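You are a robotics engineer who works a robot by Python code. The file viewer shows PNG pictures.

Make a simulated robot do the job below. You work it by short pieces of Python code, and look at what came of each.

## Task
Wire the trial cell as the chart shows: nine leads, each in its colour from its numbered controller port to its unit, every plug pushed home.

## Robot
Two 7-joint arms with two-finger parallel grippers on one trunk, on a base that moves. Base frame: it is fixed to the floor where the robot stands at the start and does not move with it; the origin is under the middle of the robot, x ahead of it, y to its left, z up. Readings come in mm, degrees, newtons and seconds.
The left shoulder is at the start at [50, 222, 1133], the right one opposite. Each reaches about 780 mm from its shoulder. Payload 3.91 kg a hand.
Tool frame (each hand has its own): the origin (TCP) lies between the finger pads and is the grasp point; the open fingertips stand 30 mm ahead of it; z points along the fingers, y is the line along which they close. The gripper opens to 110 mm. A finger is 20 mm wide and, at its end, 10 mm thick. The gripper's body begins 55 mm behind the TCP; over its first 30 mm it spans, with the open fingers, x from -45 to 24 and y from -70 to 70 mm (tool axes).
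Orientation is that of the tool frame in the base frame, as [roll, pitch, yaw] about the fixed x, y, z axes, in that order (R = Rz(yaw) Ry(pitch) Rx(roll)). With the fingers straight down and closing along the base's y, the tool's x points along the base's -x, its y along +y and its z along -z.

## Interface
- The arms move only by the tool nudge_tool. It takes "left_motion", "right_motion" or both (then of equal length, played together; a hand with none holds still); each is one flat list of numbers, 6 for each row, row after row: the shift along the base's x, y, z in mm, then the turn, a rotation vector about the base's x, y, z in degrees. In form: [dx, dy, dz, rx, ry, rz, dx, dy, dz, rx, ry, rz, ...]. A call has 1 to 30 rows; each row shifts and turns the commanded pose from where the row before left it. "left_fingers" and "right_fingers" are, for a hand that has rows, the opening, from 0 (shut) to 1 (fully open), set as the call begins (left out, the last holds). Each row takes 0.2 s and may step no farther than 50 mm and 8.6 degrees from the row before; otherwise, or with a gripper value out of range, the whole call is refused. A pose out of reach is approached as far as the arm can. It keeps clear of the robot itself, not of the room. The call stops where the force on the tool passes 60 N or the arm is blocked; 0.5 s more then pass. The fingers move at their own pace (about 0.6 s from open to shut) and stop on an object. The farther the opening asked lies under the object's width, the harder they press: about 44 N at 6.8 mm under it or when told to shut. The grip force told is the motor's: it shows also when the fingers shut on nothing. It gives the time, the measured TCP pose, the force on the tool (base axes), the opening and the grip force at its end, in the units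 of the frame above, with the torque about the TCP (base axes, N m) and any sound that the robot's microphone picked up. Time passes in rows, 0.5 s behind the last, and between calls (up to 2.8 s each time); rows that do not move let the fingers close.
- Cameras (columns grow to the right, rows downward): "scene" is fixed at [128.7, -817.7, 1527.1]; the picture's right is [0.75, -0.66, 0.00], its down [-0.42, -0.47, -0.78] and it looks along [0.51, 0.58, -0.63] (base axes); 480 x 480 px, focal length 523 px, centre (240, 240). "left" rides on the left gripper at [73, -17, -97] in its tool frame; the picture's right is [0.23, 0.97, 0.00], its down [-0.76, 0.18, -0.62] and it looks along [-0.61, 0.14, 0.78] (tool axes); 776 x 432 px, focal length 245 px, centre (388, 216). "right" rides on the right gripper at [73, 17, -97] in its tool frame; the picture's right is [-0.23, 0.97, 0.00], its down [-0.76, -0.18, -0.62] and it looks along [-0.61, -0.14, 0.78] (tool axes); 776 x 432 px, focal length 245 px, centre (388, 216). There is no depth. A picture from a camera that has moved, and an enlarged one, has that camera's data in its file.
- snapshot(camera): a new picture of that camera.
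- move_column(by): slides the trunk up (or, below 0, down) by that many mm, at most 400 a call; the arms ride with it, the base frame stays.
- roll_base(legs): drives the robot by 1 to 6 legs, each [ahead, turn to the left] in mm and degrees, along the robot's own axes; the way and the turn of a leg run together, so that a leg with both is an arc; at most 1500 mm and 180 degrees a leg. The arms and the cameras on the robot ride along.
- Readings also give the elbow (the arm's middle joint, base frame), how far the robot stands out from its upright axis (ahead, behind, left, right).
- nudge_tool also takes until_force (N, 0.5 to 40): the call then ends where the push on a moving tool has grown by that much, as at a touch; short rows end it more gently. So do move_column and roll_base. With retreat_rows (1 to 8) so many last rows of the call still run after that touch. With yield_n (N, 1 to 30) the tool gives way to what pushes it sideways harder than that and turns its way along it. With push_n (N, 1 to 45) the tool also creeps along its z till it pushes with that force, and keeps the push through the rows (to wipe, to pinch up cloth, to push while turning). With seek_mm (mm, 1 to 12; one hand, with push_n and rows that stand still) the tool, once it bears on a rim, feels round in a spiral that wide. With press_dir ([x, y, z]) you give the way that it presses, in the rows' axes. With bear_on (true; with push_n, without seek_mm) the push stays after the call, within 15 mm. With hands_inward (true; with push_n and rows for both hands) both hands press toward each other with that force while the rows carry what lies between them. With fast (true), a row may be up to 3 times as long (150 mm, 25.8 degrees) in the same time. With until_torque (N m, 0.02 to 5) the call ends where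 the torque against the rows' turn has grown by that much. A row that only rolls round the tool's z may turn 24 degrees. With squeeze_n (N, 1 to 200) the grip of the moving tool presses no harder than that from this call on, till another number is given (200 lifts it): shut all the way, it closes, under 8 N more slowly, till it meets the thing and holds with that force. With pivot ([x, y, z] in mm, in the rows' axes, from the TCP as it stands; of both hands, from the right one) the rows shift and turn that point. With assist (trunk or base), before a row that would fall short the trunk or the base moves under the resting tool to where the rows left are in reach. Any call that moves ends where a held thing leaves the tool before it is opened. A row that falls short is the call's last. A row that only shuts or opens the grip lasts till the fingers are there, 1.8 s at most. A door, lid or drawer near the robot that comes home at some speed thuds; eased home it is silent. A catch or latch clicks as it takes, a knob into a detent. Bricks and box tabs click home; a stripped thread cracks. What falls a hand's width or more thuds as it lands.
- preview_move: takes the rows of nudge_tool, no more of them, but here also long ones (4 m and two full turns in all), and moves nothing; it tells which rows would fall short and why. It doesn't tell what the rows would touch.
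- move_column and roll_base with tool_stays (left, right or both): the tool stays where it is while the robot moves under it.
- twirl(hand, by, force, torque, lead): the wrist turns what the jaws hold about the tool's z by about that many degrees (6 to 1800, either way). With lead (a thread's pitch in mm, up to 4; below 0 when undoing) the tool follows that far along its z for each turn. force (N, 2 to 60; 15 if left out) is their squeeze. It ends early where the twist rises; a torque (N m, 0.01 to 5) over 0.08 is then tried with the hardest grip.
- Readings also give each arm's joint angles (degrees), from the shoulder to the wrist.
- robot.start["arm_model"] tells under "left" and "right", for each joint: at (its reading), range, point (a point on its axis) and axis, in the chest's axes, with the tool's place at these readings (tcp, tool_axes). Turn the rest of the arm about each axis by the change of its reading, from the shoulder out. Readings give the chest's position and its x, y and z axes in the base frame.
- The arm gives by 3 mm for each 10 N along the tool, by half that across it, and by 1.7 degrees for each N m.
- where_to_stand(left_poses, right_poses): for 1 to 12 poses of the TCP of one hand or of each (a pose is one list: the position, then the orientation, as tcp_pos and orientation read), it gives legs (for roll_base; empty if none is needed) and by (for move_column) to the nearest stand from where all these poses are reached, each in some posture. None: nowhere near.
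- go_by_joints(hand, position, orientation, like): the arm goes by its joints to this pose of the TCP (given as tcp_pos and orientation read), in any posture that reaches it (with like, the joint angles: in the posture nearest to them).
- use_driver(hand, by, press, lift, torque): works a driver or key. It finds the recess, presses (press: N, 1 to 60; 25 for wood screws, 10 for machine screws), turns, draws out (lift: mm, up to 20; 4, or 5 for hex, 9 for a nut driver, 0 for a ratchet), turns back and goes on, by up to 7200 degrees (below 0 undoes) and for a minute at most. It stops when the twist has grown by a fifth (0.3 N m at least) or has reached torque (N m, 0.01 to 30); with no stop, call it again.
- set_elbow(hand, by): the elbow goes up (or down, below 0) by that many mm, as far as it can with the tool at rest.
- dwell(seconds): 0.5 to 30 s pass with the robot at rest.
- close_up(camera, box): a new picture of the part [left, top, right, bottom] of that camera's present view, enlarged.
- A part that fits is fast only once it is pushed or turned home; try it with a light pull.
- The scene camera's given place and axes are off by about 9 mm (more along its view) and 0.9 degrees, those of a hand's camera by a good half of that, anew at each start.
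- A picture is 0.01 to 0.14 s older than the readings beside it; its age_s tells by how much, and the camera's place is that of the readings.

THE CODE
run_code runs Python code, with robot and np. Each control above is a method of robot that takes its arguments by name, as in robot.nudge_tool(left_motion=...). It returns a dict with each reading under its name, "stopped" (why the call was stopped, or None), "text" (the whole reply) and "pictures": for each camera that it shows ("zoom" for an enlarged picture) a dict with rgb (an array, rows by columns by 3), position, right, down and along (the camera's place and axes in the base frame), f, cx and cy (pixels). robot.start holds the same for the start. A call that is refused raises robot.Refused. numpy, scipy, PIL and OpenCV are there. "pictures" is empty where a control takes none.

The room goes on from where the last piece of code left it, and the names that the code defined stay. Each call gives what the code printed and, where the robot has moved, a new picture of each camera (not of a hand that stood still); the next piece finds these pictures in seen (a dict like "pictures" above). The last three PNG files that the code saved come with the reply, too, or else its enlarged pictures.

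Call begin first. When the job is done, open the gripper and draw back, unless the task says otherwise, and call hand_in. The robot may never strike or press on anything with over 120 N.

Request:
begin()

```text
The code runs in /workdir/runs/start0.
clock: 0.0
left_tcp_pos: [335.4, 63.1, 1144.4]
left_orientation: [-180.0, 0.0, -179.9]
left_force: [0.2, 0.5, 0.0]
left_moment: [0.01, 0.02, 0.0]
left_gripper_width: 110.0
left_finger_force: 0.1
left_joint angles: [111.9, 26.0, -74.6, 106.2, 117.1, -107.1, 87.2]
left_elbow: [304.2, 335.0, 1241.3]
right_tcp_pos: [376.9, -274.4, 1122.4]
right_orientation: [-180.0, 0.1, 179.9]
right_force: [0.8, -0.5, 0.5]
right_moment: [-0.02, 0.01, 0.02]
right_gripper_width: 109.8
right_finger_force: 0.0
right_joint angles: [-21.7, 130.7, 37.9, 108.2, -51.7, 86.8, -141.8]
right_elbow: [139.7, -438.5, 1315.9]
trunk travel left (down, up): [-375.0, 107.0]
robot x, y, heading: [-1.4, -0.7, 0.2]
stands out: [424.0, 293.0, 397.0, 515.0]
chest position: [0.6, 0.6, 1133.2]
chest axes: [[1.0, 0.0, 0.0], [0.0, 1.0, 0.0], [0.0, 0.0, 1.0]]
at 0 s; pictures: scene, right, left
```

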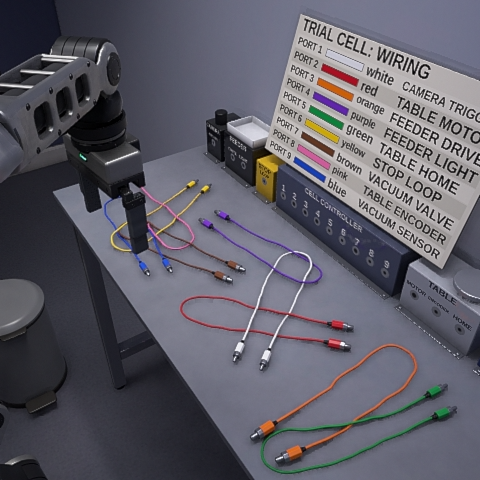

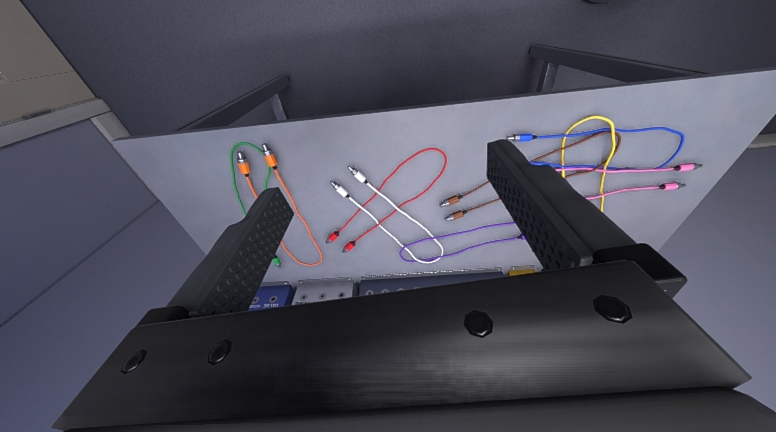

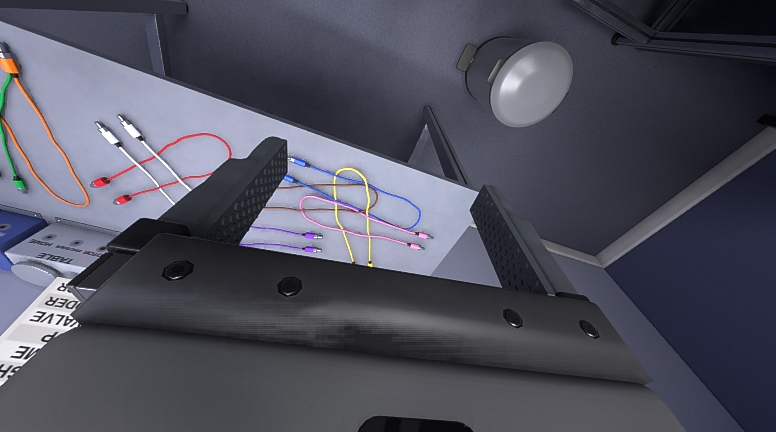

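```python
import numpy as np, cv2, json
from PIL import Image
print(robot.start.keys())
print({k:v for k,v in robot.start.items() if k not in('pictures','text','arm_model')})
print(robot.start['arm_model'])
for c,p in robot.start['pictures'].items():
    print(c,{k:v for k,v in p.items() if k!='rgb'})
r=robot.close_up(camera='scene',box=[260,0,480,280])
r=robot.close_up(camera='scene',box=[190,90,340,240])
r=robot.close_up(camera='scene',box=[320,200,480,360])
```

```text
dict_keys(['stopped', 'text', 'clock', 'left_tcp_pos', 'left_orientation', 'left_force', 'left_moment', 'left_gripper_width', 'left_finger_force', 'left_joint angles', 'left_elbow', 'right_tcp_pos', 'right_orientation', 'right_force', 'right_moment', 'right_gripper_width', 'right_finger_force', 'right_joint angles', 'right_elbow', 'trunk travel left (down, up)', 'robot x, y, heading', 'stands out', 'chest position', 'chest axes', 'pictures', 'arm_model'])
{'stopped': None, 'clock': 0.0, 'left_tcp_pos': [335.4, 63.1, 1144.4], 'left_orientation': [-180.0, 0.0, -179.9], 'left_force': [0.2, 0.5, 0.0], 'left_moment': [0.01, 0.02, 0.0], 'left_gripper_width': 110.0, 'left_finger_force': 0.1, 'left_joint angles': [111.9, 26.0, -74.6, 106.2, 117.1, -107.1, 87.2], 'left_elbow': [304.2, 335.0, 1241.3], 'right_tcp_pos': [376.9, -274.4, 1122.4], 'right_orientation': [-180.0, 0.1, 179.9], 'right_force': [0.8, -0.5, 0.5], 'right_moment': [-0.02, 0.01, 0.02], 'right_gripper_width': 109.8, 'right_finger_force': 0.0, 'right_joint angles': [-21.7, 130.7, 37.9, 108.2, -51.7, 86.8, -141.8], 'right_elbow': [139.7, -438.5, 1315.9], 'trunk travel left (down, up)': [-375.0, 107.0], 'robot x, y, heading': [-1.4, -0.7, 0.2], 'stands out': [424.0, 293.0, 397.0, 515.0], 'chest position': [0.6, 0.6, 1133.2], 'chest axes': [[1.0, 0.0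, 0.0], [0.0, 1.0, 0.0], [0.0, 0.0, 1.0]]}
{'left': {'at': [111.92, 26.01, -74.62, 106.23, 117.1, -107.06, 87.19], 'range': [[-66.0, 170.0], [-23.0, 147.0], [-147.0, 147.0], [2.0, 144.0], [-164.0, 164.0], [-115.0, 115.0], [-172.0, 172.0]], 'point': [[50.0, 157.8, 0.0], [50.0, 222.2, 0.0], [124.4, 261.4, 30.0], [304.0, 335.4, 107.9], [326.1, 251.0, 143.7], [335.6, 64.1, 201.3], [335.6, 64.1, 146.3]], 'axis': [[0.0, -1.0, 0.0], [-0.3733, 0.0, 0.9277], [-0.8337, -0.4386, -0.3355], [0.4679, -0.2384, -0.851], [-0.0486, 0.9545, -0.2941], [-0.9987, -0.0507, 0.0003], [0.0003, 0.0008, 1.0]], 'slides': [False, False, False, False, False, False, False], 'tcp': [335.6, 64.0, 11.3], 'tool_axes': [[-1.0, -0.0017, 0.0003], [-0.0017, 1.0, -0.0008], [-0.0003, -0.0008, -1.0]]}, 'right': {'at': [-21.71, 130.66, 37.88, 108.16, -51.73, 86.82, -141.81], 'range': [[-66.0, 170.0], [-23.0, 147.0], [-147.0, 147.0], [2.0, 144.0], [-164.0, 164.0], [-115.0, 115.0], [-172.0, 172.0]], 'point': [[50.0, -157.8, 0.0], [50.0, -222.2, 0.0], [71.5, -290.0, 54.0], [139.8, -440.0, 183.0], [222.4, -395.1, 190.3], [376.3, -274.4, 179.5], [376.3, -274.4, 124.5]], 'axis': [[0.0, -1.0, 0.0], [-0.9291, 0.0, 0.3699], [0.241, -0.7586, 0.6053], [-0.349, 0.5142, 0.7834], [0.7854, 0.6165, -0.0548], [-0.6175, 0.7866, -0.0008], [0.001, -0.0003, -1.0]], 'slides': [False, False, False, False, False, False, False], 'tcp': [376.4, -274.4, -10.5], 'tool_axes': [[-1.0, 0.001, -0.001], [0.001, 1.0, -0.0003], [0.001, -0.0003, -1.0]]}}
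scene {'position': array([ 128.7, -817.7, 1527.1]), 'right': array([ 0.7523, -0.6588,  0.    ]), 'down': array([-0.4152, -0.474 , -0.7765]), 'along': array([ 0.5116,  0.5841, -0.6301]), 'f': 523.0, 'cx': 240.0, 'cy': 240.0, 'age_s': 0.085}
right {'position': array([ 303.2, -256.1, 1219.8]), 'right': array([ 2.275e-01,  9.738e-01, -1.000e-04]), 'down': array([ 0.7606, -0.1777,  0.6244]), 'along': array([ 0.608 , -0.1421, -0.7811]), 'f': 244.9, 'cx': 388.0, 'cy': 216.0, 'age_s': 0.031}
left {'position': array([ 262.4,   46.2, 1242. ]), 'right': array([-2.301e-01,  9.732e-01, -7.000e-04]), 'down': array([0.761 , 0.1804, 0.6233]), 'along': array([ 0.6066,  0.1429, -0.782 ]), 'f': 244.9, 'cx': 388.0, 'cy': 216.0, 'age_s': 0.053}
at 0 s; pictures: 002_zoom.png, 003_zoom.png, 004_zoom.png
```

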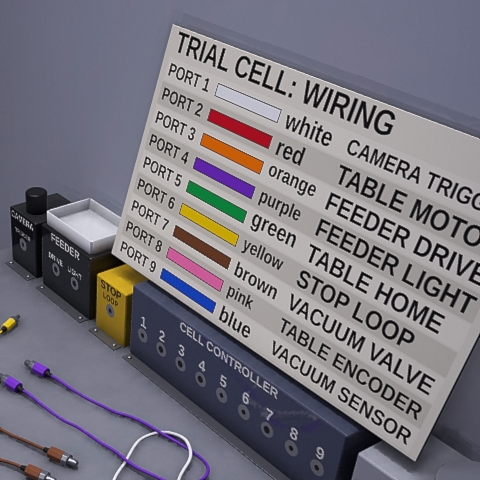

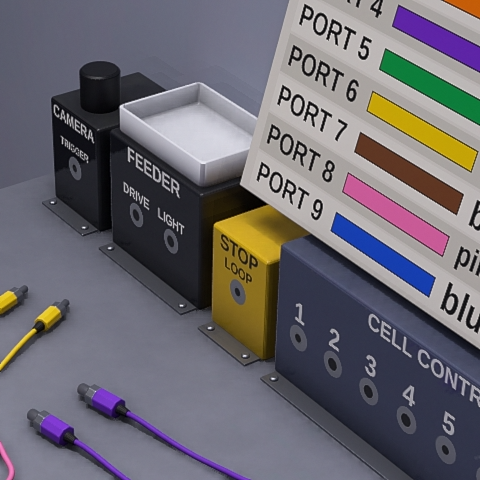

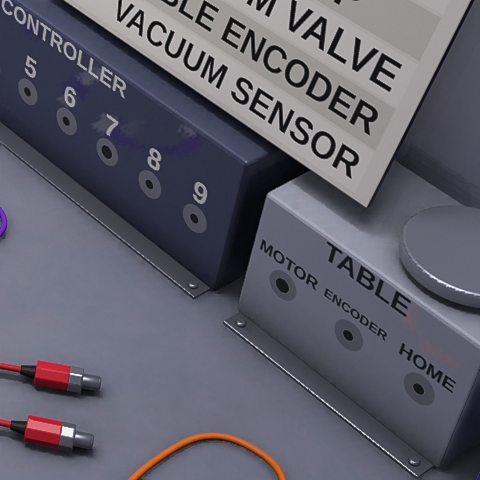

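```python
from scipy.spatial.transform import Rotation as Rot
def ray(p,u,v):
    d=np.array(p['along'])+np.array(p['right'])*(u-p['cx'])/p['f']+np.array(p['down'])*(v-p['cy'])/p['f']
    return np.array(p['position'],float),d/np.linalg.norm(d)
def tri(*obs):
    A=np.zeros((3,3));b=np.zeros(3);rs=[]
    for p,u,v in obs:
        o,d=ray(p,u,v);M=np.eye(3)-np.outer(d,d);A+=M;b+=M@o;rs.append((o,M))
    X=np.linalg.solve(A,b)
    return X,[round(float(np.linalg.norm(M@(X-o))),1) for o,M in rs]
def onplane(p,u,v,val,ax=2):
    o,d=ray(p,u,v);return o+d*(val-o[ax])/d[ax]
def proj(p,X):
    d=np.array(X,float)-p['position'];z=d@p['along']
    return np.array([p['cx']+p['f']*(d@p['right'])/z,p['cy']+p['f']*(d@p['down'])/z])
np.set_printoptions(precision=1,suppress=True,linewidth=150)
S0=robot.start['pictures']
print(tri((S0['scene'],239,350),(S0['right'],340,189),(S0['left'],107,134)))
print(tri((S0['scene'],266,358),(S0['right'],359,175),(S0['left'],130,127)))
print(tri((S0['scene'],338,326),(S0['right'],349,246),(S0['left'],124,199)))
print(tri((S0['scene'],266,428),(S0['right'],270,160),(S0['left'],8,62)))
r=robot.close_up(camera='scene',box=[90,160,270,340])
r=robot.close_up(camera='scene',box=[170,230,370,430])
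r=robot.close_up(camera='right',box=[200,100,720,330])
```

```text
(array([ 514.1, -390.6,  829.8]), [12.5, 11.0, 7.4])
(array([ 543. , -391.4,  764.9]), [16.9, 18.2, 14.3])
(array([ 695. , -447.5,  798.4]), [3.6, 4.7, 1.3])
(array([ 448. , -513.7,  800.3]), [0.5, 2.6, 2.7])
at 0 s; pictures: 005_zoom.png, 006_zoom.png, 007_zoom.png
```

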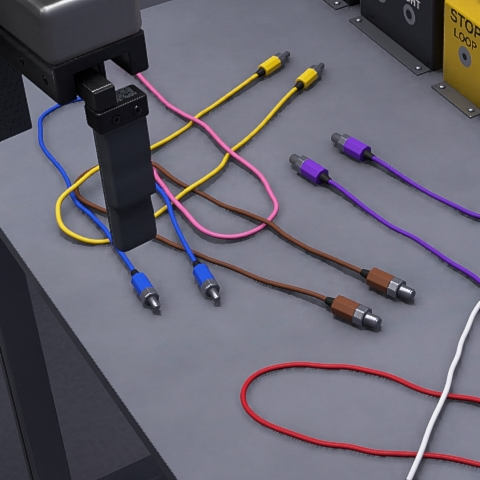

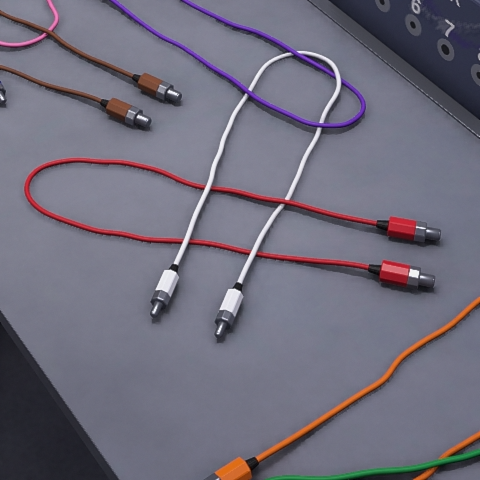

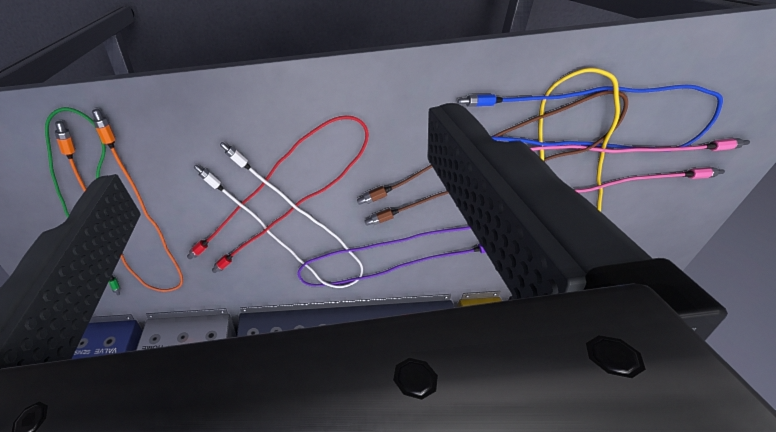

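```python
s=S0['scene']
for n,u,v in [('edgeL',54,191),('edgeR',250,478),('cam base',207,157),('feed base',221,167),('stop base',252,193),('ctrl baseL',272,208),('ctrl baseR',386,299),('table baseL',395,307),('table baseR',460,359),('yel',192,184),('yel',206,188),('blue',143,267),('blue',167,263),('brown',222,277),('brown',234,266),('purple',207,224),('purple',222,215),('white',239,350),('white',266,358),('red',338,326),('red',336,344),('or',266,428),('or',291,454),('green',436,391),('green',444,414)]:
    print(n,onplane(s,u,v,795))
r=S0['right']
for n,u,v in [('edge',115,140),('edge',775,68),('ctrl',362,277),('ctrl',503,269),('pink',688,167),('pink',672,186),('blue',522,137),('br',450,200),('br',455,215),('wh',340,189),('wh',359,175),('red',333,237),('red',349,246),('or',243,168),('or',270,160),('gr',275,260)]:
    print(n,onplane(r,u,v,795))
z=robot.close_up(camera='scene',box=[315,310,365,360])
z=robot.close_up(camera='scene',box=[235,405,315,475])
z=robot.close_up(camera='right',box=[220,130,300,190])
```

```text
edgeL [500.4 315.6 795. ]
edgeR [ 379.6 -552.8  795. ]
cam base [894.2 194.6 795. ]
feed base [889.6 128.4 795. ]
stop base [868.4 -18.6 795. ]
ctrl baseL [861.4 -97.9 795. ]
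ctrl baseR [ 817. -464.  795.]
table baseL [ 812.4 -488.4  795. ]
table baseR [ 794.4 -637.   795. ]
yel [780.6 113.  795. ]
yel [796.   74.8 795. ]
blue [511.7 -72.9 795. ]
blue [556.7 -95.6 795. ]
brown [ 616.4 -205.1  795. ]
brown [ 656.8 -195.7  795. ]
purple [704.4 -44.8 795. ]
purple [752.9 -40.6 795. ]
white [ 518.9 -369.6  795. ]
white [ 542.6 -413.7  795. ]
red [ 693.2 -448.   795. ]
red [ 657.9 -473.4  795. ]
or [ 450.6 -511.   795. ]
or [ 449.3 -566.   795. ]
green [ 706. -646.  795.]
green [ 678.2 -678.1  795. ]
edge [ 354.8 -767.1  795. ]
edge [489.4 295.4 795. ]
ctrl [ 828.3 -452.9  795. ]
ctrl [881.5 -74.1 795. ]
pink [647.5 253.2 795. ]
pink [688.8 243.6 795. ]
blue [513.8 -62.4 795. ]
br [ 621.5 -196.1  795. ]
br [ 664.8 -188.3  795. ]
wh [ 542.9 -412.7  795. ]
wh [ 520.8 -365.3  795. ]
red [ 666.5 -475.7  795. ]
red [ 704.1 -448.4  795. ]
or [ 455.7 -577.6  795. ]
or [ 452.4 -518.5  795. ]
gr [ 709.5 -652.   795. ]
at 0 s; pictures: 008_zoom.png, 009_zoom.png, 010_zoom.png
```

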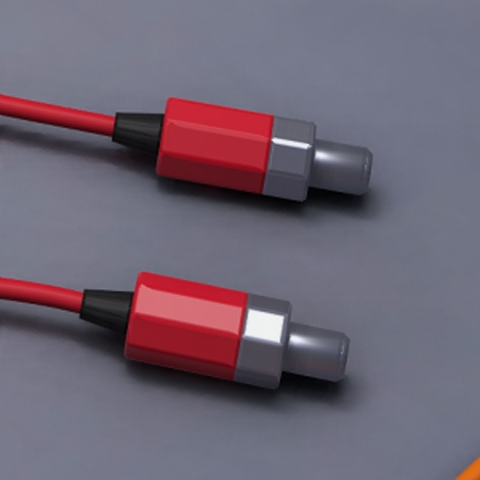

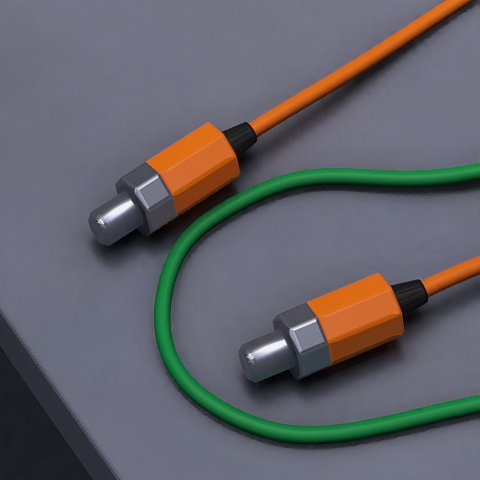

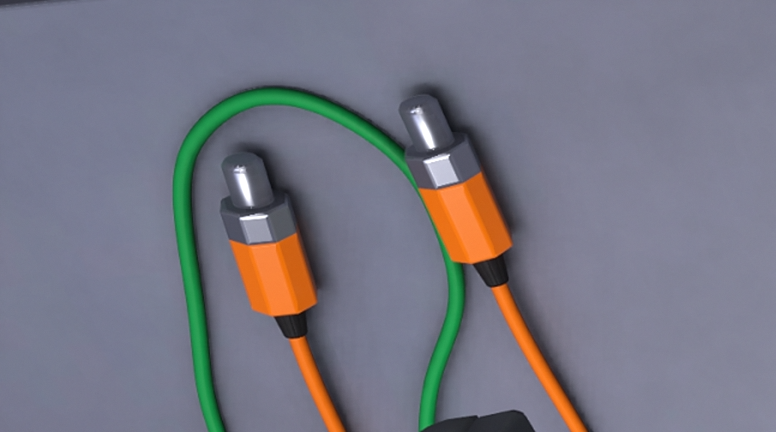

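```python
import time, os
print(os.getcwd())
ST={'last':robot.start}
def upd(r):
    if 'left_tcp_pos' in r: ST['last']=r
    return r
def pose(h):
    r=ST['last'];return np.array(r[h+'_tcp_pos'],float),Rot.from_euler('xyz',r[h+'_orientation'],degrees=True).as_matrix()
def toolR(yaw,tilt=0,side=0):
    # yaw: heading of tool -x (camera behind); tilt: fingers lean forward
    return (Rot.from_euler('z',yaw,degrees=True)*Rot.from_euler('x',side,degrees=True)*Rot.from_euler('y',-tilt,degrees=True)).as_matrix()@np.diag([-1.,1,-1])
def rows_between(p0,R0,p1,R1,step=40,astep=7.5,n=None):
    dp=np.array(p1,float)-p0; rv=Rot.from_matrix(R1@R0.T).as_rotvec(degrees=True)
    if n is None: n=max(1,int(np.ceil(np.linalg.norm(dp)/step)),int(np.ceil(np.linalg.norm(rv)/astep)))
    return [list(dp/n)+list(rv/n) for _ in range(n)]
def flat(rows): return [float(x) for r in rows for x in r]
def brief(r,h=None):
    for hh in ([h] if h else ['left','right']):
        print(' ',hh,'p',r[hh+'_tcp_pos'],'o',r[hh+'_orientation'],'F',r[hh+'_force'],'w',r[hh+'_gripper_width'],'g',r[hh+'_finger_force'],'q',r[hh+'_joint angles'])
    if r.get('stopped'): print('  STOPPED',r['stopped'])
print(toolR(0,30))
p,R=pose('left')
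for yaw in (170,-170):
    rows=[[0,100,0,0,0,yaw]]
    print(robot.preview_move(left_motion=flat(rows))['text'])
```

```text
/workdir/runs/start0
[[-0.9  0.   0.5]
 [ 0.   1.   0. ]
 [-0.5  0.  -0.9]]
left hand would fall short: row 1 (row 1: joint 1, 3, 7 at its end (1 is at the shoulder); short by 22.0 mm and 37.0 degrees; another posture of the arm reaches the last pose; with assist the robot looks for a place from which the rows are in reach)
every row is in reach
at 0 s; pictures: scene
```

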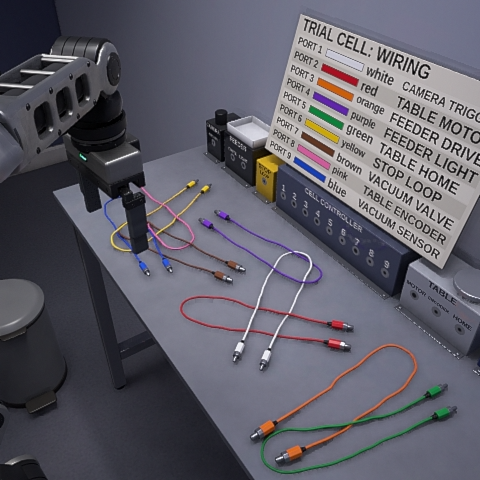

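```python
def run_rows(h,rows,fingers=None,**kw):
    r=None
    for i in range(0,len(rows),30):
        a={h+'_motion':flat(rows[i:i+30])}
        if fingers is not None: a[h+'_fingers']=fingers
        r=upd(robot.nudge_tool(**a,**kw))
        if r['stopped']: print('STOP',r['stopped']);break
    return r
rows=[[0,100/24,0,0,0,-170/24]]*24
r=run_rows('left',rows)
print(r['text'])
```

```text
clock: 5.3
left_tcp_pos: [335.3, 166.3, 1145.3]
left_orientation: [-179.8, -0.3, 10.1]
left_force: [0.6, -0.5, -0.2]
left_moment: [-0.01, -0.01, -0.01]
left_gripper_width: 110.0
left_finger_force: 0.1
left_joint angles: [119.8, 46.0, -83.5, 113.7, 121.0, -106.2, -96.7]
left_elbow: [241.2, 423.3, 1242.0]
right_tcp_pos: [376.9, -274.4, 1122.6]
right_orientation: [-180.0, 0.1, 179.9]
right_force: [-0.5, 0.5, -0.2]
right_moment: [0.0, 0.0, -0.02]
right_gripper_width: 109.8
right_finger_force: 0.1
right_joint angles: [-21.7, 130.7, 37.9, 108.1, -51.7, 86.9, -141.8]
right_elbow: [139.7, -438.5, 1315.9]
left joints allow a turn about the tool's z of: [80.0, -300.0]
trunk travel left (down, up): [-375.0, 107.0]
robot x, y, heading: [-1.4, -0.7, 0.2]
stands out: [432.0, 293.0, 484.0, 515.0]
chest position: [0.6, 0.6, 1133.0]
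chest axes: [[1.0, 0.0, 0.0], [0.0, 1.0, 0.0], [0.0, 0.0, 1.0]]
at 5 s; pictures: scene, left
```

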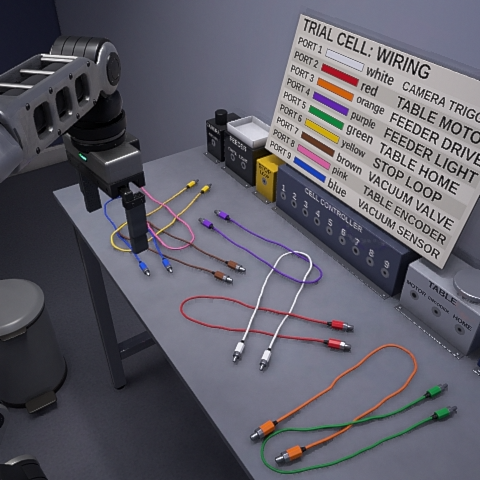

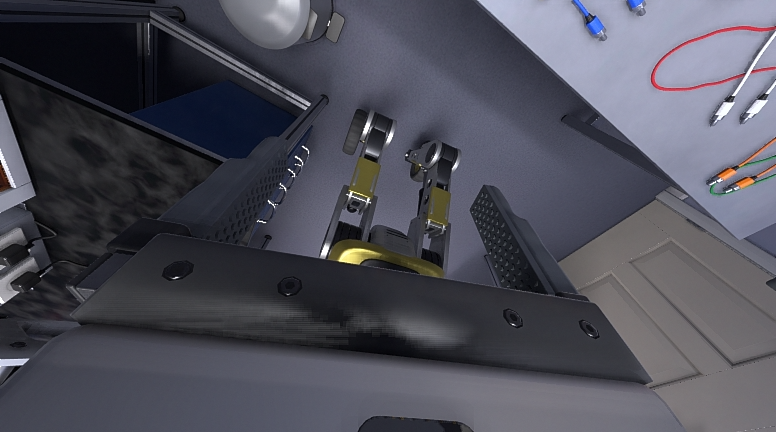

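```python
L=seen['left']
for n,u,v,z in [('wheelL',355,110,100),('wheelR',440,142,100),('bin',335,25,20),('leg',565,120,0),('body',390,240,700),('body',390,240,900),('knee',362,175,400)]:
    print(n,onplane(L,u,v,z))
z=robot.close_up(camera='left',box=[260,80,560,290])
z=robot.close_up(camera='left',box=[476,0,776,260])
```

```text
wheelL [ 68.  210.3 100. ]
wheelR [  89.4 -210.4  100. ]
bin [315.9 384.2  20. ]
leg [ 400.7 -754.6    0. ]
body [-71.8 -15.9 700. ]
body [104.3  61.4 900. ]
knee [-60.2 105.6 400. ]
at 5 s; pictures: 016_zoom.png, 017_zoom.png
```

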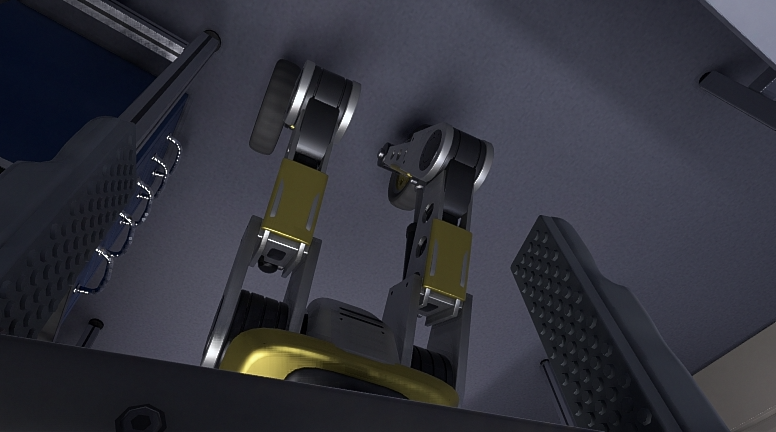

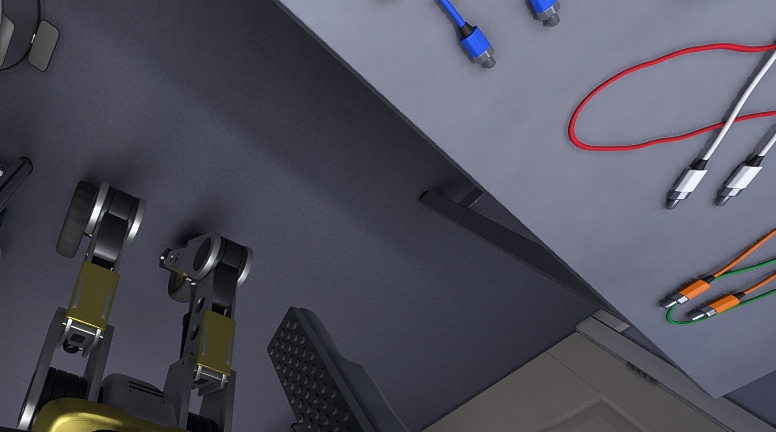

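```python
rows=[[0,0,0,0,0,170/24]]*24
r=run_rows('left',rows)
print(robot.preview_move(right_motion=[0,0,0,0,0,-110])['text'])
r=run_rows('right',[[0,0,0,0,0,-110/15]]*15)
brief(r)
```

```text
every row is in reach
  left p [336.1, 165.1, 1143.2] o [-179.9, 0.1, -179.8] F [0.0, -0.4, -0.1] w 110.0 g 0.1 q [142.0, 44.0, -110.5, 113.8, 129.7, -92.5, 63.9]
  right p [376.1, -275.8, 1123.9] o [-179.8, 0.0, 69.8] F [-0.1, 0.7, 0.7] w 109.8 g 0.0 q [-17.0, 135.5, 30.0, 107.9, -47.0, 82.6, -35.7]
at 14 s; pictures: scene, right, left
```

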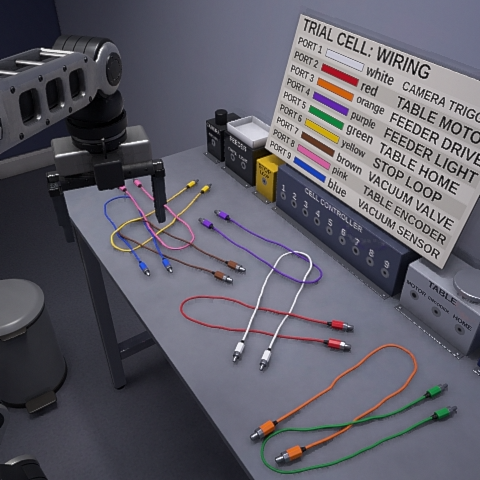

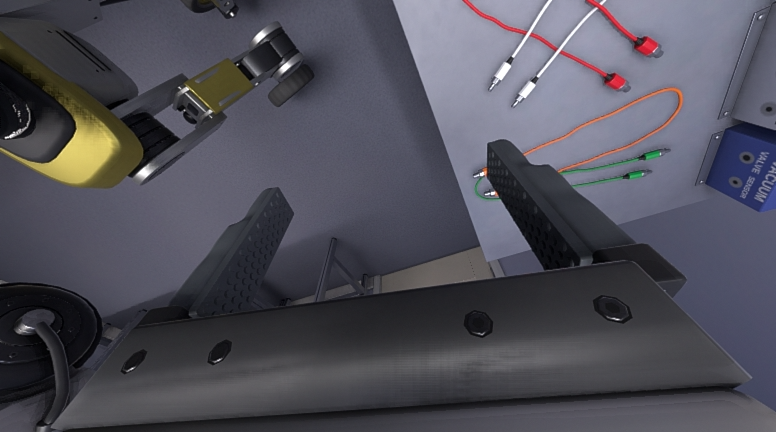

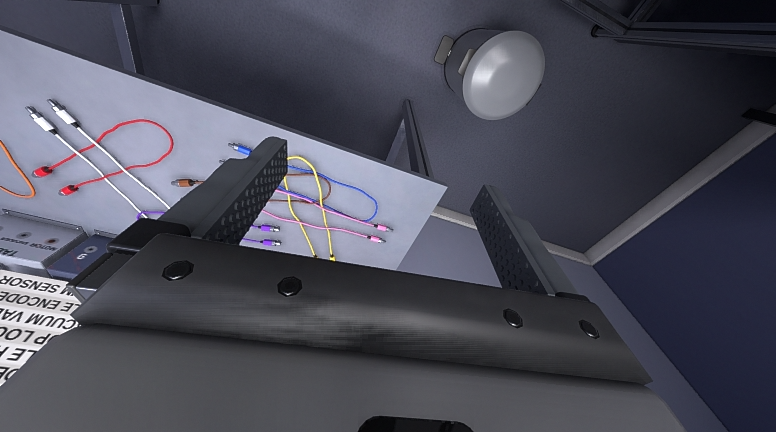

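```python
Rr=seen['right']
print('frame foot',onplane(Rr,333,240,0),'table corner',onplane(Rr,486,261,787),'vac',onplane(Rr,700,183,787),'torso',onplane(Rr,142,165,900),onplane(Rr,135,70,700))
AM=robot.start['arm_model']
def rotm(a,th):
    a=a/np.linalg.norm(a);K=np.array([[0,-a[2],a[1]],[a[2],0,-a[0]],[-a[1],a[0],0]])
    return np.eye(3)+np.sin(th)*K+(1-np.cos(th))*K@K
KM={h:dict(at=np.array(AM[h]['at']),rng=np.array(AM[h]['range']),pt=np.array(AM[h]['point']),ax=np.array(AM[h]['axis']),tcp=np.array(AM[h]['tcp']),R=Rot.from_matrix(np.array(AM[h]['tool_axes']).T).as_matrix()) for h in AM}
def fk(h,q,full=False):
    m=KM[h];R=np.eye(3);t=np.zeros(3);P=[];A=[]
    for i in range(7):
        P.append(R@m['pt'][i]+t);A.append(R@m['ax'][i])
        Ri=rotm(m['ax'][i],np.radians(q[i]-m['at'][i]));ti=m['pt'][i]-Ri@m['pt'][i]
        t=R@ti+t;R=R@Ri
    p=R@m['tcp']+t;Rt=R@m['R']
    return (p,Rt,np.array(P),np.array(A)) if full else (p,Rt)
def chest(r=None):
    r=r or ST['last'];return np.array(r['chest position']),Rot.from_matrix(np.array(r['chest axes']).T).as_matrix()
r=ST['last'];c,Rc=chest()
for h in ('left','right'):
    p,R=fk(h,r[h+'_joint angles']);print(Rc@p+c,r[h+'_tcp_pos'],Rot.from_matrix(Rc@R).as_euler('xyz',degrees=True),r[h+'_orientation'])
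def ik(h,p,R,q0,iters=60,margin=3,qpref=None):
    m=KM[h];q=np.array(q0,float);lo=m['rng'][:,0]+margin;hi=m['rng'][:,1]-margin
    q=np.clip(q,lo,hi)
    for it in range(iters):
        pp,RR,P,A=fk(h,q,True)
        e=np.r_[(p-pp)/200,Rot.from_matrix(R@RR.T).as_rotvec()]
        if np.linalg.norm(e)<1e-3: break
        J=np.vstack([np.cross(A,pp-P).T/200,A.T])
        free=np.ones(7,bool)
        for k in range(3):
            Jf=J*free
            dq=np.degrees(Jf.T@np.linalg.solve(Jf@Jf.T+2e-3*np.eye(6),e))
            bad=((q<=lo)&(dq<0))|((q>=hi)&(dq>0))
            if not (bad&free).any(): break
            free&=~bad
        s=np.abs(dq).max()
        if s>20: dq*=20/s
        q=np.clip(q+dq,lo,hi)
    return q,np.linalg.norm(e)
rng=np.random.default_rng(0)
def ik_all(h,p,R,n=20):
    m=KM[h];out=[]
    for i in range(n):
        q,e=ik(h,p,R,rng.uniform(m['rng'][:,0],m['rng'][:,1]))
        if e<3e-3: out.append(q)
    return out
t=time.time()
for yaw in (0,45,90,135,180,-135,-90,-45):
    s=ik_all('right',np.array([400,-250,-310.]),toolR(yaw,30),10)
    print(yaw,len(s),s[0] if s else '')
print(time.time()-t)
```

```text
frame foot [-559.2 -992.9    0. ] table corner [ 359.3 -770.5  787. ] vac [ 804.  -776.8  787. ] torso [  31.6 -152.7  900. ] [-13.2 -13.8 700. ]
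[ 336.4  165.2 1143.2] [336.1, 165.1, 1143.2] [ 180.     0.  -179.9] [-179.9, 0.1, -179.8]
[ 376.9 -274.5 1123.5] [376.1, -275.8, 1123.9] [-179.8    0.    69.7] [-179.8, 0.0, 69.8]
0 4 [-60.5 143.9  14.7 127.5  22.6 -40.2 126.2]
45 6 [-55.1 142.    3.3 119.  139.    8.6 -36.3]
90 5 [108.2 -11.9 144.  102.3  84.9  68.2  10. ]
135 2 [  85.5   53.2 -111.5   87.2  -60.7   73.2   68.5]
180 3 [  80.    42.9 -102.6   81.8  -75.8   93.3   37.7]
-135 1 [ 105.    23.5 -143.8   89.7  -66.7   74.     4.1]
-90 3 [  14.6  -19.9    2.8  105.9  -54.6 -110.    67.7]
-45 7 [   3.2   -3.9   -5.9  121.7  -27.  -103.2   39. ]
1.5208923816680908
at 14 s; pictures: none, as the robot has not moved
```

```python
r=run_rows('right',[[0,0,0,0,0,110/15]]*15)
r=upd(robot.roll_base(legs=[[0,-51],[262,0],[0,43]]))
print(r['text'])
```

```text
clock: 23.7
left_tcp_pos: [520.4, -90.9, 1143.5]
left_orientation: [-180.0, 0.1, 171.1]
left_force: [1.1, 1.0, -0.4]
left_moment: [0.01, 0.02, 0.0]
left_gripper_width: 110.0
left_finger_force: 0.1
left_joint angles: [141.9, 44.2, -110.4, 113.9, 129.6, -92.5, 63.9]
left_elbow: [419.3, 179.2, 1308.4]
right_tcp_pos: [492.5, -530.9, 1123.4]
right_orientation: [179.9, 0.2, 171.0]
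right_force: [-0.7, 0.8, 0.6]
right_moment: [0.01, 0.01, -0.02]
right_gripper_width: 109.8
right_finger_force: 0.1
right_joint angles: [-29.0, 125.9, 48.6, 108.2, -56.5, 92.1, -137.8]
right_elbow: [241.9, -677.0, 1292.4]
trunk travel left (down, up): [-376.0, 107.0]
robot x, y, heading: [161.5, -201.0, -8.8]
stands out: [425.0, 293.0, 483.0, 528.0]
chest position: [161.8, -202.9, 1134.6]
chest axes: [[0.9879, -0.1551, -0.0001], [0.1551, 0.9879, 0.0002], [0.0, -0.0002, 1.0]]
at 24 s; pictures: scene, right, left
```

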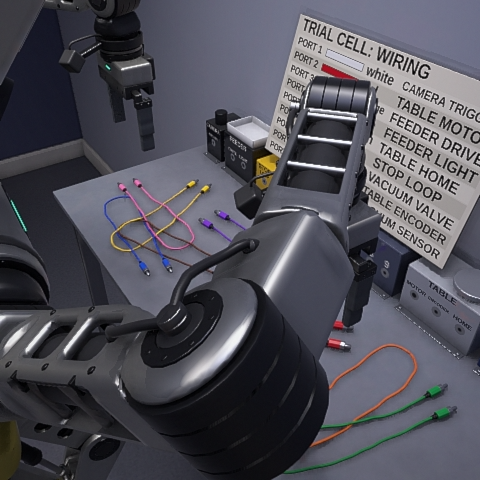

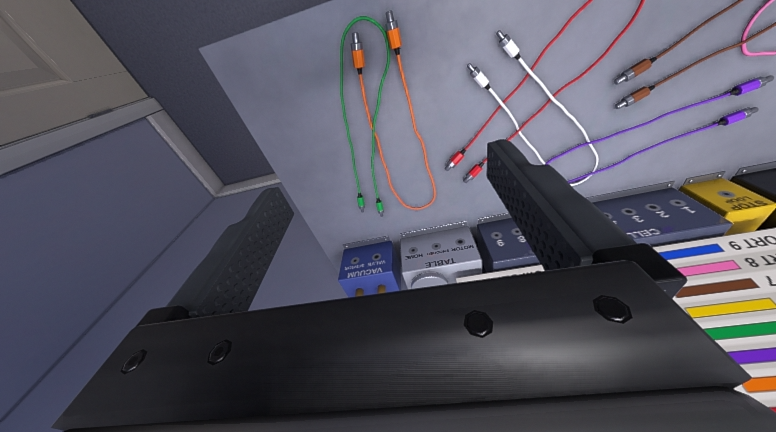

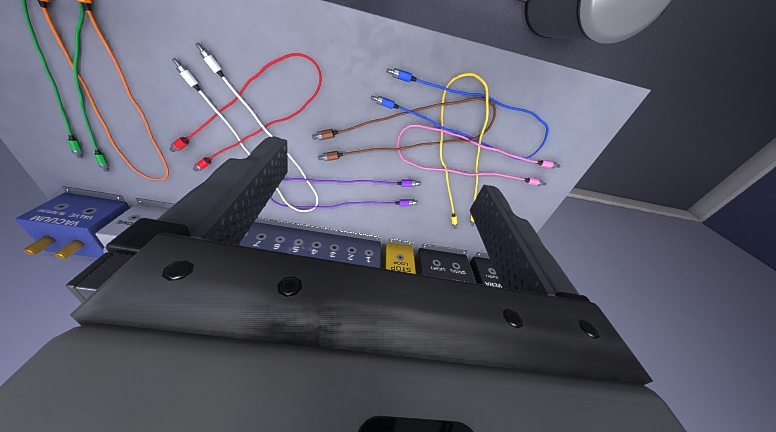

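```python
S1={k:seen[k] for k in seen}
L=S1['left'];Rr=S1['right'];s=S0['scene']
def zs(box,u,v,W=480): # zoom px -> scene px
    k=(box[2]-box[0])/W;return box[0]+u*k,box[1]+v*k
b1=[190,90,340,240];b2=[320,200,480,360]
print('cam',tri((s,*zs(b1,75,170)),(L,494,270)))
print('drive',tri((s,*zs(b1,136,215)),(L,456,265)))
print('light',tri((s,*zs(b1,171,241)),(L,436,263)))
print('stop',tri((s,*zs(b1,237,292)),(L,400,257),(Rr,727,193)))
print('p1',tri((s,*zs(b1,298,338)),(L,368,253),(Rr,677,200)))
print('p2',tri((s,*zs(b1,333,364)),(L,351,250),(Rr,653,206)))
print('p9',tri((s,*zs(b2,195,218)),(Rr,497,235)))
print('motor',tri((s,*zs(b2,283,286)),(Rr,460,241)))
print('home',tri((s,*zs(b2,419,389)),(Rr,413,249)))
print('valve',tri((L,90,211),(Rr,376,256)))
print('sensor',tri((L,62,207),(Rr,355,260)))
print('chart', tri((s,441,286),(Rr,455,282)))
z=robot.close_up(camera='left',box=[330,40,570,200])
z=robot.close_up(camera='right',box=[430,10,700,200])
z=robot.close_up(camera='right',box=[300,0,480,230])
```

```text
cam (array([946.8, 227.3, 810.5]), [4.8, 4.8])
drive (array([920.3, 113.7, 823.7]), [3.9, 3.9])
light (array([911.5,  59.3, 827.3]), [4.5, 4.5])
stop (array([880.3, -37.1, 845.2]), [12.3, 2.0, 11.0])
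p1 (array([ 870.7, -112.3,  844.1]), [11.2, 3.5, 10.7])
p2 (array([ 866.7, -151.8,  843.9]), [11.3, 1.5, 11.0])
p9 (array([ 885.9, -413. ,  792.5]), [4.0, 4.0])
motor (array([ 860.3, -498.1,  805.4]), [2.6, 2.6])
home (array([ 835.5, -606.6,  815.6]), [1.2, 1.2])
valve (array([ 796.1, -683.7,  843.4]), [1.6, 1.6])
sensor (array([ 789.9, -733.7,  843.3]), [1.8, 1.8])
chart (array([ 850.5, -541. ,  895.6]), [22.5, 22.5])
at 24 s; pictures: 025_zoom.png, 026_zoom.png, 027_zoom.png
```

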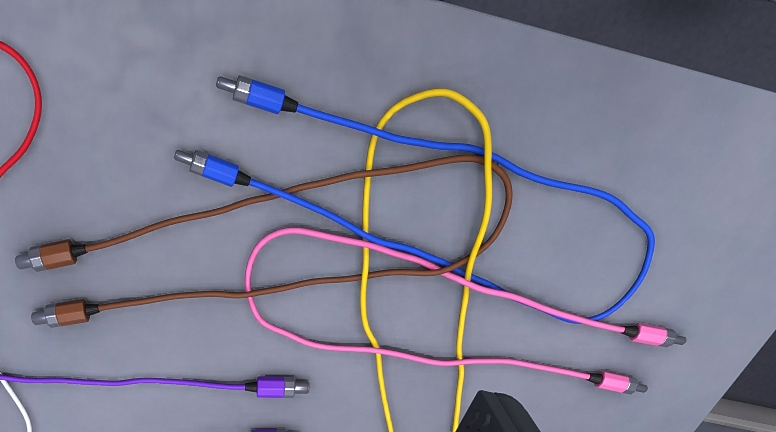

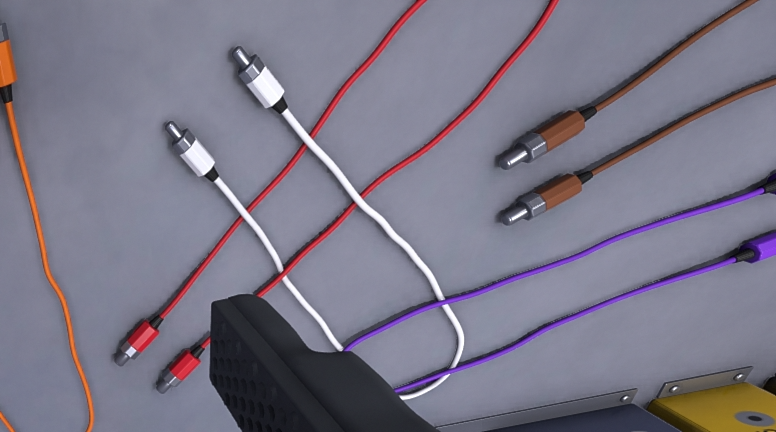

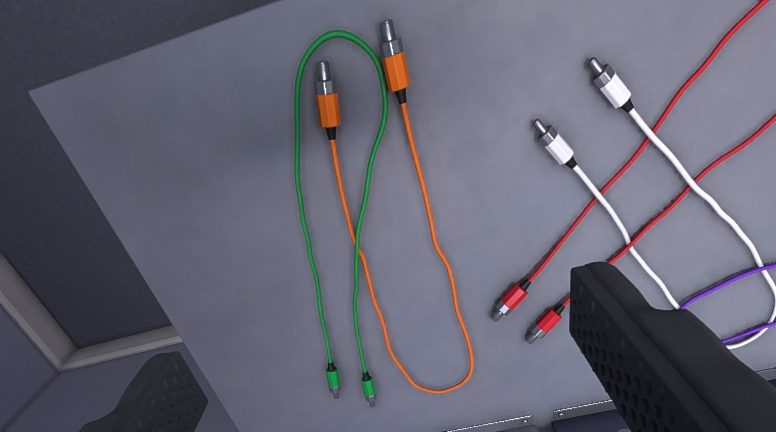

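```python
TH=-7.8
def Rz(a): return Rot.from_euler('z',a,degrees=True).as_matrix()
def T(u,v,z): return Rz(TH)@np.array([u,v,z],float)
def Ti(p): return Rz(-TH)@np.array(p,float)
def TR(yaw,tilt=0,side=0): return toolR(yaw+TH,tilt,side)
def plan(h,p1,R1,step=40,astep=7.5,n=None):
    p0,R0=pose(h);return rows_between(p0,R0,p1,R1,step,astep,n)
def goto(h,p1,R1,fingers=None,step=40,astep=7.5,check=True,**kw):
    rows=plan(h,p1,R1,step,astep)
    if check:
        t=robot.preview_move(**{h+'_motion':flat([list(np.sum(rows,0))])})['text']
        if 'every row is in reach' not in t:
            print('PREVIEW',t.split('\n')[0]);raise RuntimeError('unreachable')
    return run_rows(h,rows,fingers,**kw)
def goto2(pl,Rl,pr,Rr_,step=40,astep=7.5,**kw):
    n=max(len(plan('left',pl,Rl,step,astep)),len(plan('right',pr,Rr_,step,astep)))
    a=plan('left',pl,Rl,n=n);b=plan('right',pr,Rr_,n=n)
    t=robot.preview_move(left_motion=flat(a),right_motion=flat(b))['text']
    if 'every row is in reach' not in t:
        print('PREVIEW',t.split('\n')[0]);raise RuntimeError('unreachable')
    return upd(robot.nudge_tool(left_motion=flat(a),right_motion=flat(b),**kw))
r=goto2(T(680,100,930),TR(0,35),T(680,-450,930),TR(0,35))
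print(r['text'])
```

```text
clock: 25.7
left_tcp_pos: [688.3, 6.7, 929.3]
left_orientation: [179.8, 35.0, 171.9]
left_force: [0.0, 0.9, -0.9]
left_moment: [0.01, 0.0, -0.02]
left_gripper_width: 110.0
left_finger_force: 0.1
left_joint angles: [110.8, 64.6, -124.6, 117.4, 57.1, -53.6, 66.8]
left_elbow: [423.7, 246.9, 1173.7]
right_tcp_pos: [615.0, -535.4, 926.9]
right_orientation: [180.0, 34.8, 172.4]
right_force: [0.2, -0.1, -0.1]
right_moment: [0.02, 0.0, 0.01]
right_gripper_width: 109.8
right_finger_force: 0.0
right_joint angles: [-56.2, 128.9, 36.5, 115.7, -121.5, 42.5, -102.4]
right_elbow: [310.7, -676.4, 1230.9]
left joints allow a turn about the tool's z of: [240.0, -110.0]
right joints allow a turn about the tool's z of: [280.0, -90.0]
trunk travel left (down, up): [-376.0, 107.0]
robot x, y, heading: [161.5, -201.0, -8.8]
stands out: [524.0, 293.0, 554.0, 521.0]
chest position: [161.8, -202.6, 1134.2]
chest axes: [[0.988, -0.1547, 0.0002], [0.1547, 0.988, 0.0], [-0.0002, 0.0, 1.0]]
at 26 s; pictures: scene, right, left
```

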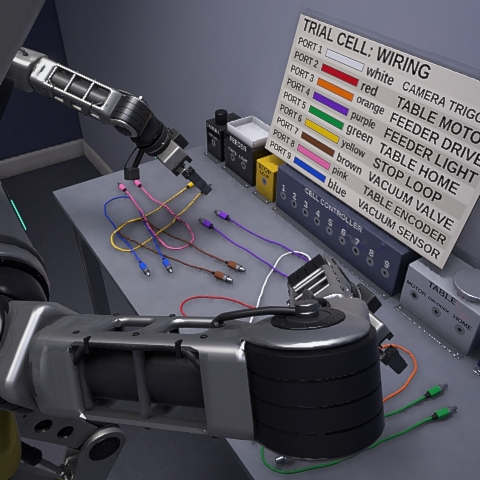

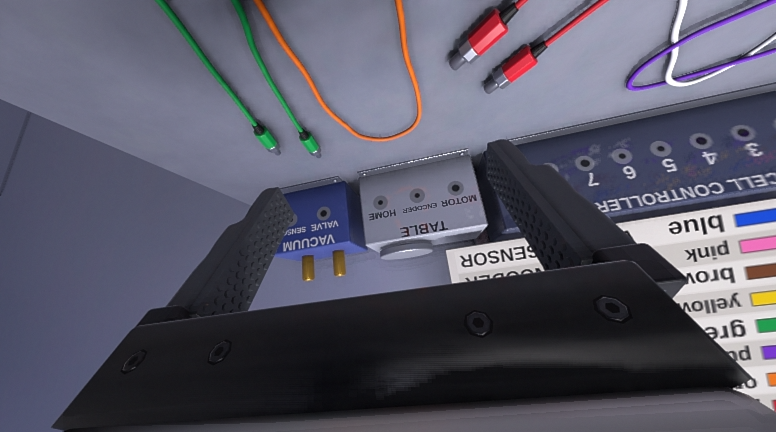

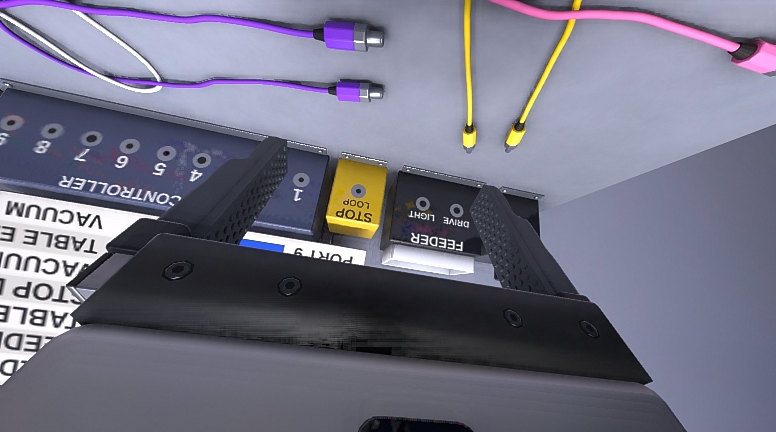

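```python
z=robot.close_up(camera='left',box=[290,140,470,240])
print({k:v for k,v in z['pictures']['zoom'].items() if k!='rgb'},z['pictures']['zoom']['rgb'].shape)
z=robot.close_up(camera='left',box=[290,10,430,110])
print({k:v for k,v in z['pictures']['zoom'].items() if k!='rgb'},z['pictures']['zoom']['rgb'].shape)
z=robot.close_up(camera='right',box=[350,140,490,230])
print(z['text'])
```

```text
{'position': array([571.2,   7.4, 968.4]), 'right': array([-0. ,  1. , -0.1]), 'down': array([0.3, 0.1, 0.9]), 'along': array([ 1. ,  0. , -0.3]), 'f': 1055.8, 'cx': 422.5, 'cy': 328.1, 'age_s': 0.028} (432, 776, 3)
{'position': array([571.2,   7.4, 968.4]), 'right': array([-0. ,  1. , -0.1]), 'down': array([0.3, 0.1, 0.9]), 'along': array([ 1. ,  0. , -0.3]), 'f': 1058.0, 'cx': 509.0, 'cy': 889.9, 'age_s': 0.028} (432, 776, 3)
4.80 times; it has an f, cx and cy of its own
at 26 s; pictures: 031_zoom.png, 032_zoom.png, 033_zoom.png
```

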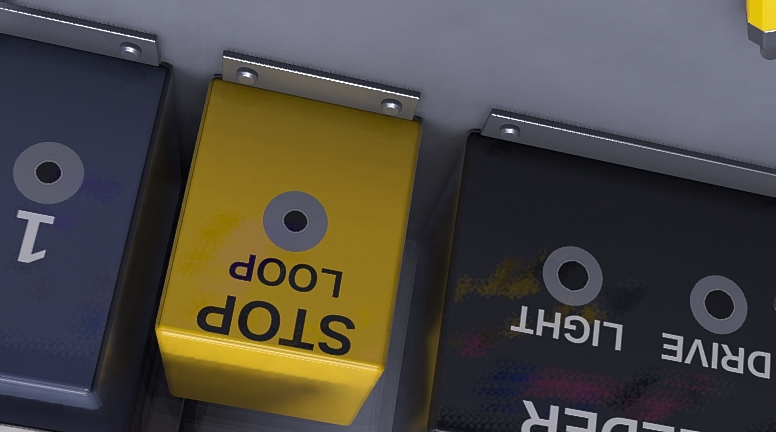

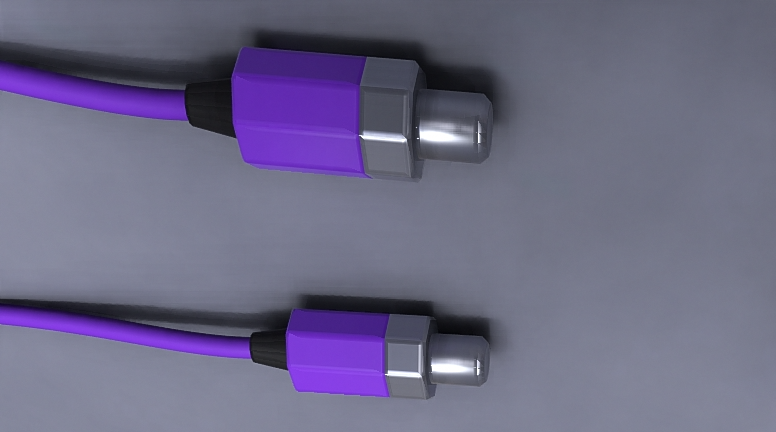

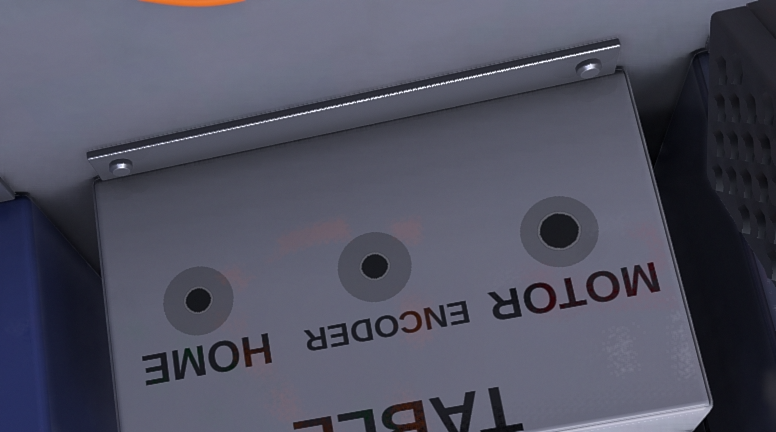

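```python
from scipy.optimize import least_squares
SOCK={'cam':285,'drive':200,'light':158,'stop':82,'p1':7,'p2':-33,'p3':-73,'p4':-113,'p5':-153,'p6':-193,'p7':-233,'p8':-273,'p9':-313,'motor':-391,'enc':-441,'home':-491,'valve':-569,'sensor':-619}
L=seen['left'];Rr=seen['right']
def on_u(p,px,py,u):
    o,d=ray(p,px,py);o=Ti(o);d=Ti(d);return o+d*(u-o[0])/d[0]
for n,a,b in [('drive',456,210),('light',422,203),('stop',358,191),('p1',301,180),('p4',201,160),('p5',166,153),('p6',129,146),('p7',91,139),('p8',51,131),('p9',10,123)]: print(n,on_u(L,a,b,880))
for n,a,b in [('p3',743,133),('p4',702,141),('p5',661,148),('p6',622,156),('p7',585,163),('motor',456,188),('enc',417,195),('home',380,203),('valve',324,213)]: print(n,on_u(Rr,a,b,880))
print(Ti(tri((L,201,160),(Rr,702,141))[0]),Ti(tri((L,91,139),(Rr,585,163))[0]),tri((L,91,139),(Rr,585,163))[1])
print(on_u(S1['left'],494,270,880))
```

```text
drive [880.  228.4 843.5]
light [880.  176.8 842.6]
stop [880.   85.3 842.9]
p1 [880.    9.1 842.6]
p4 [ 880.  -113.9  841.3]
p5 [ 880.  -154.1  840.9]
p6 [ 880.  -194.8  840.9]
p7 [ 880.  -235.   841.3]
p8 [ 880.  -276.   840.8]
p9 [ 880.  -316.3  840.6]
p3 [880.  -54.2 845.7]
p4 [880.  -95.2 845.9]
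p5 [ 880.  -137.4  844.8]
p6 [ 880.  -179.9  845.4]
p7 [ 880.  -221.4  845.3]
motor [ 880.  -380.   845.6]
enc [ 880.  -432.3  844.9]
home [ 880.  -484.5  846.1]
valve [ 880.  -567.4  845. ]
[ 868.7 -106.4  848. ] [ 872.1 -226.3  846.4] [1.8, 1.8]
[880.  328.6 842.4]
at 26 s; pictures: none, as the robot has not moved
```

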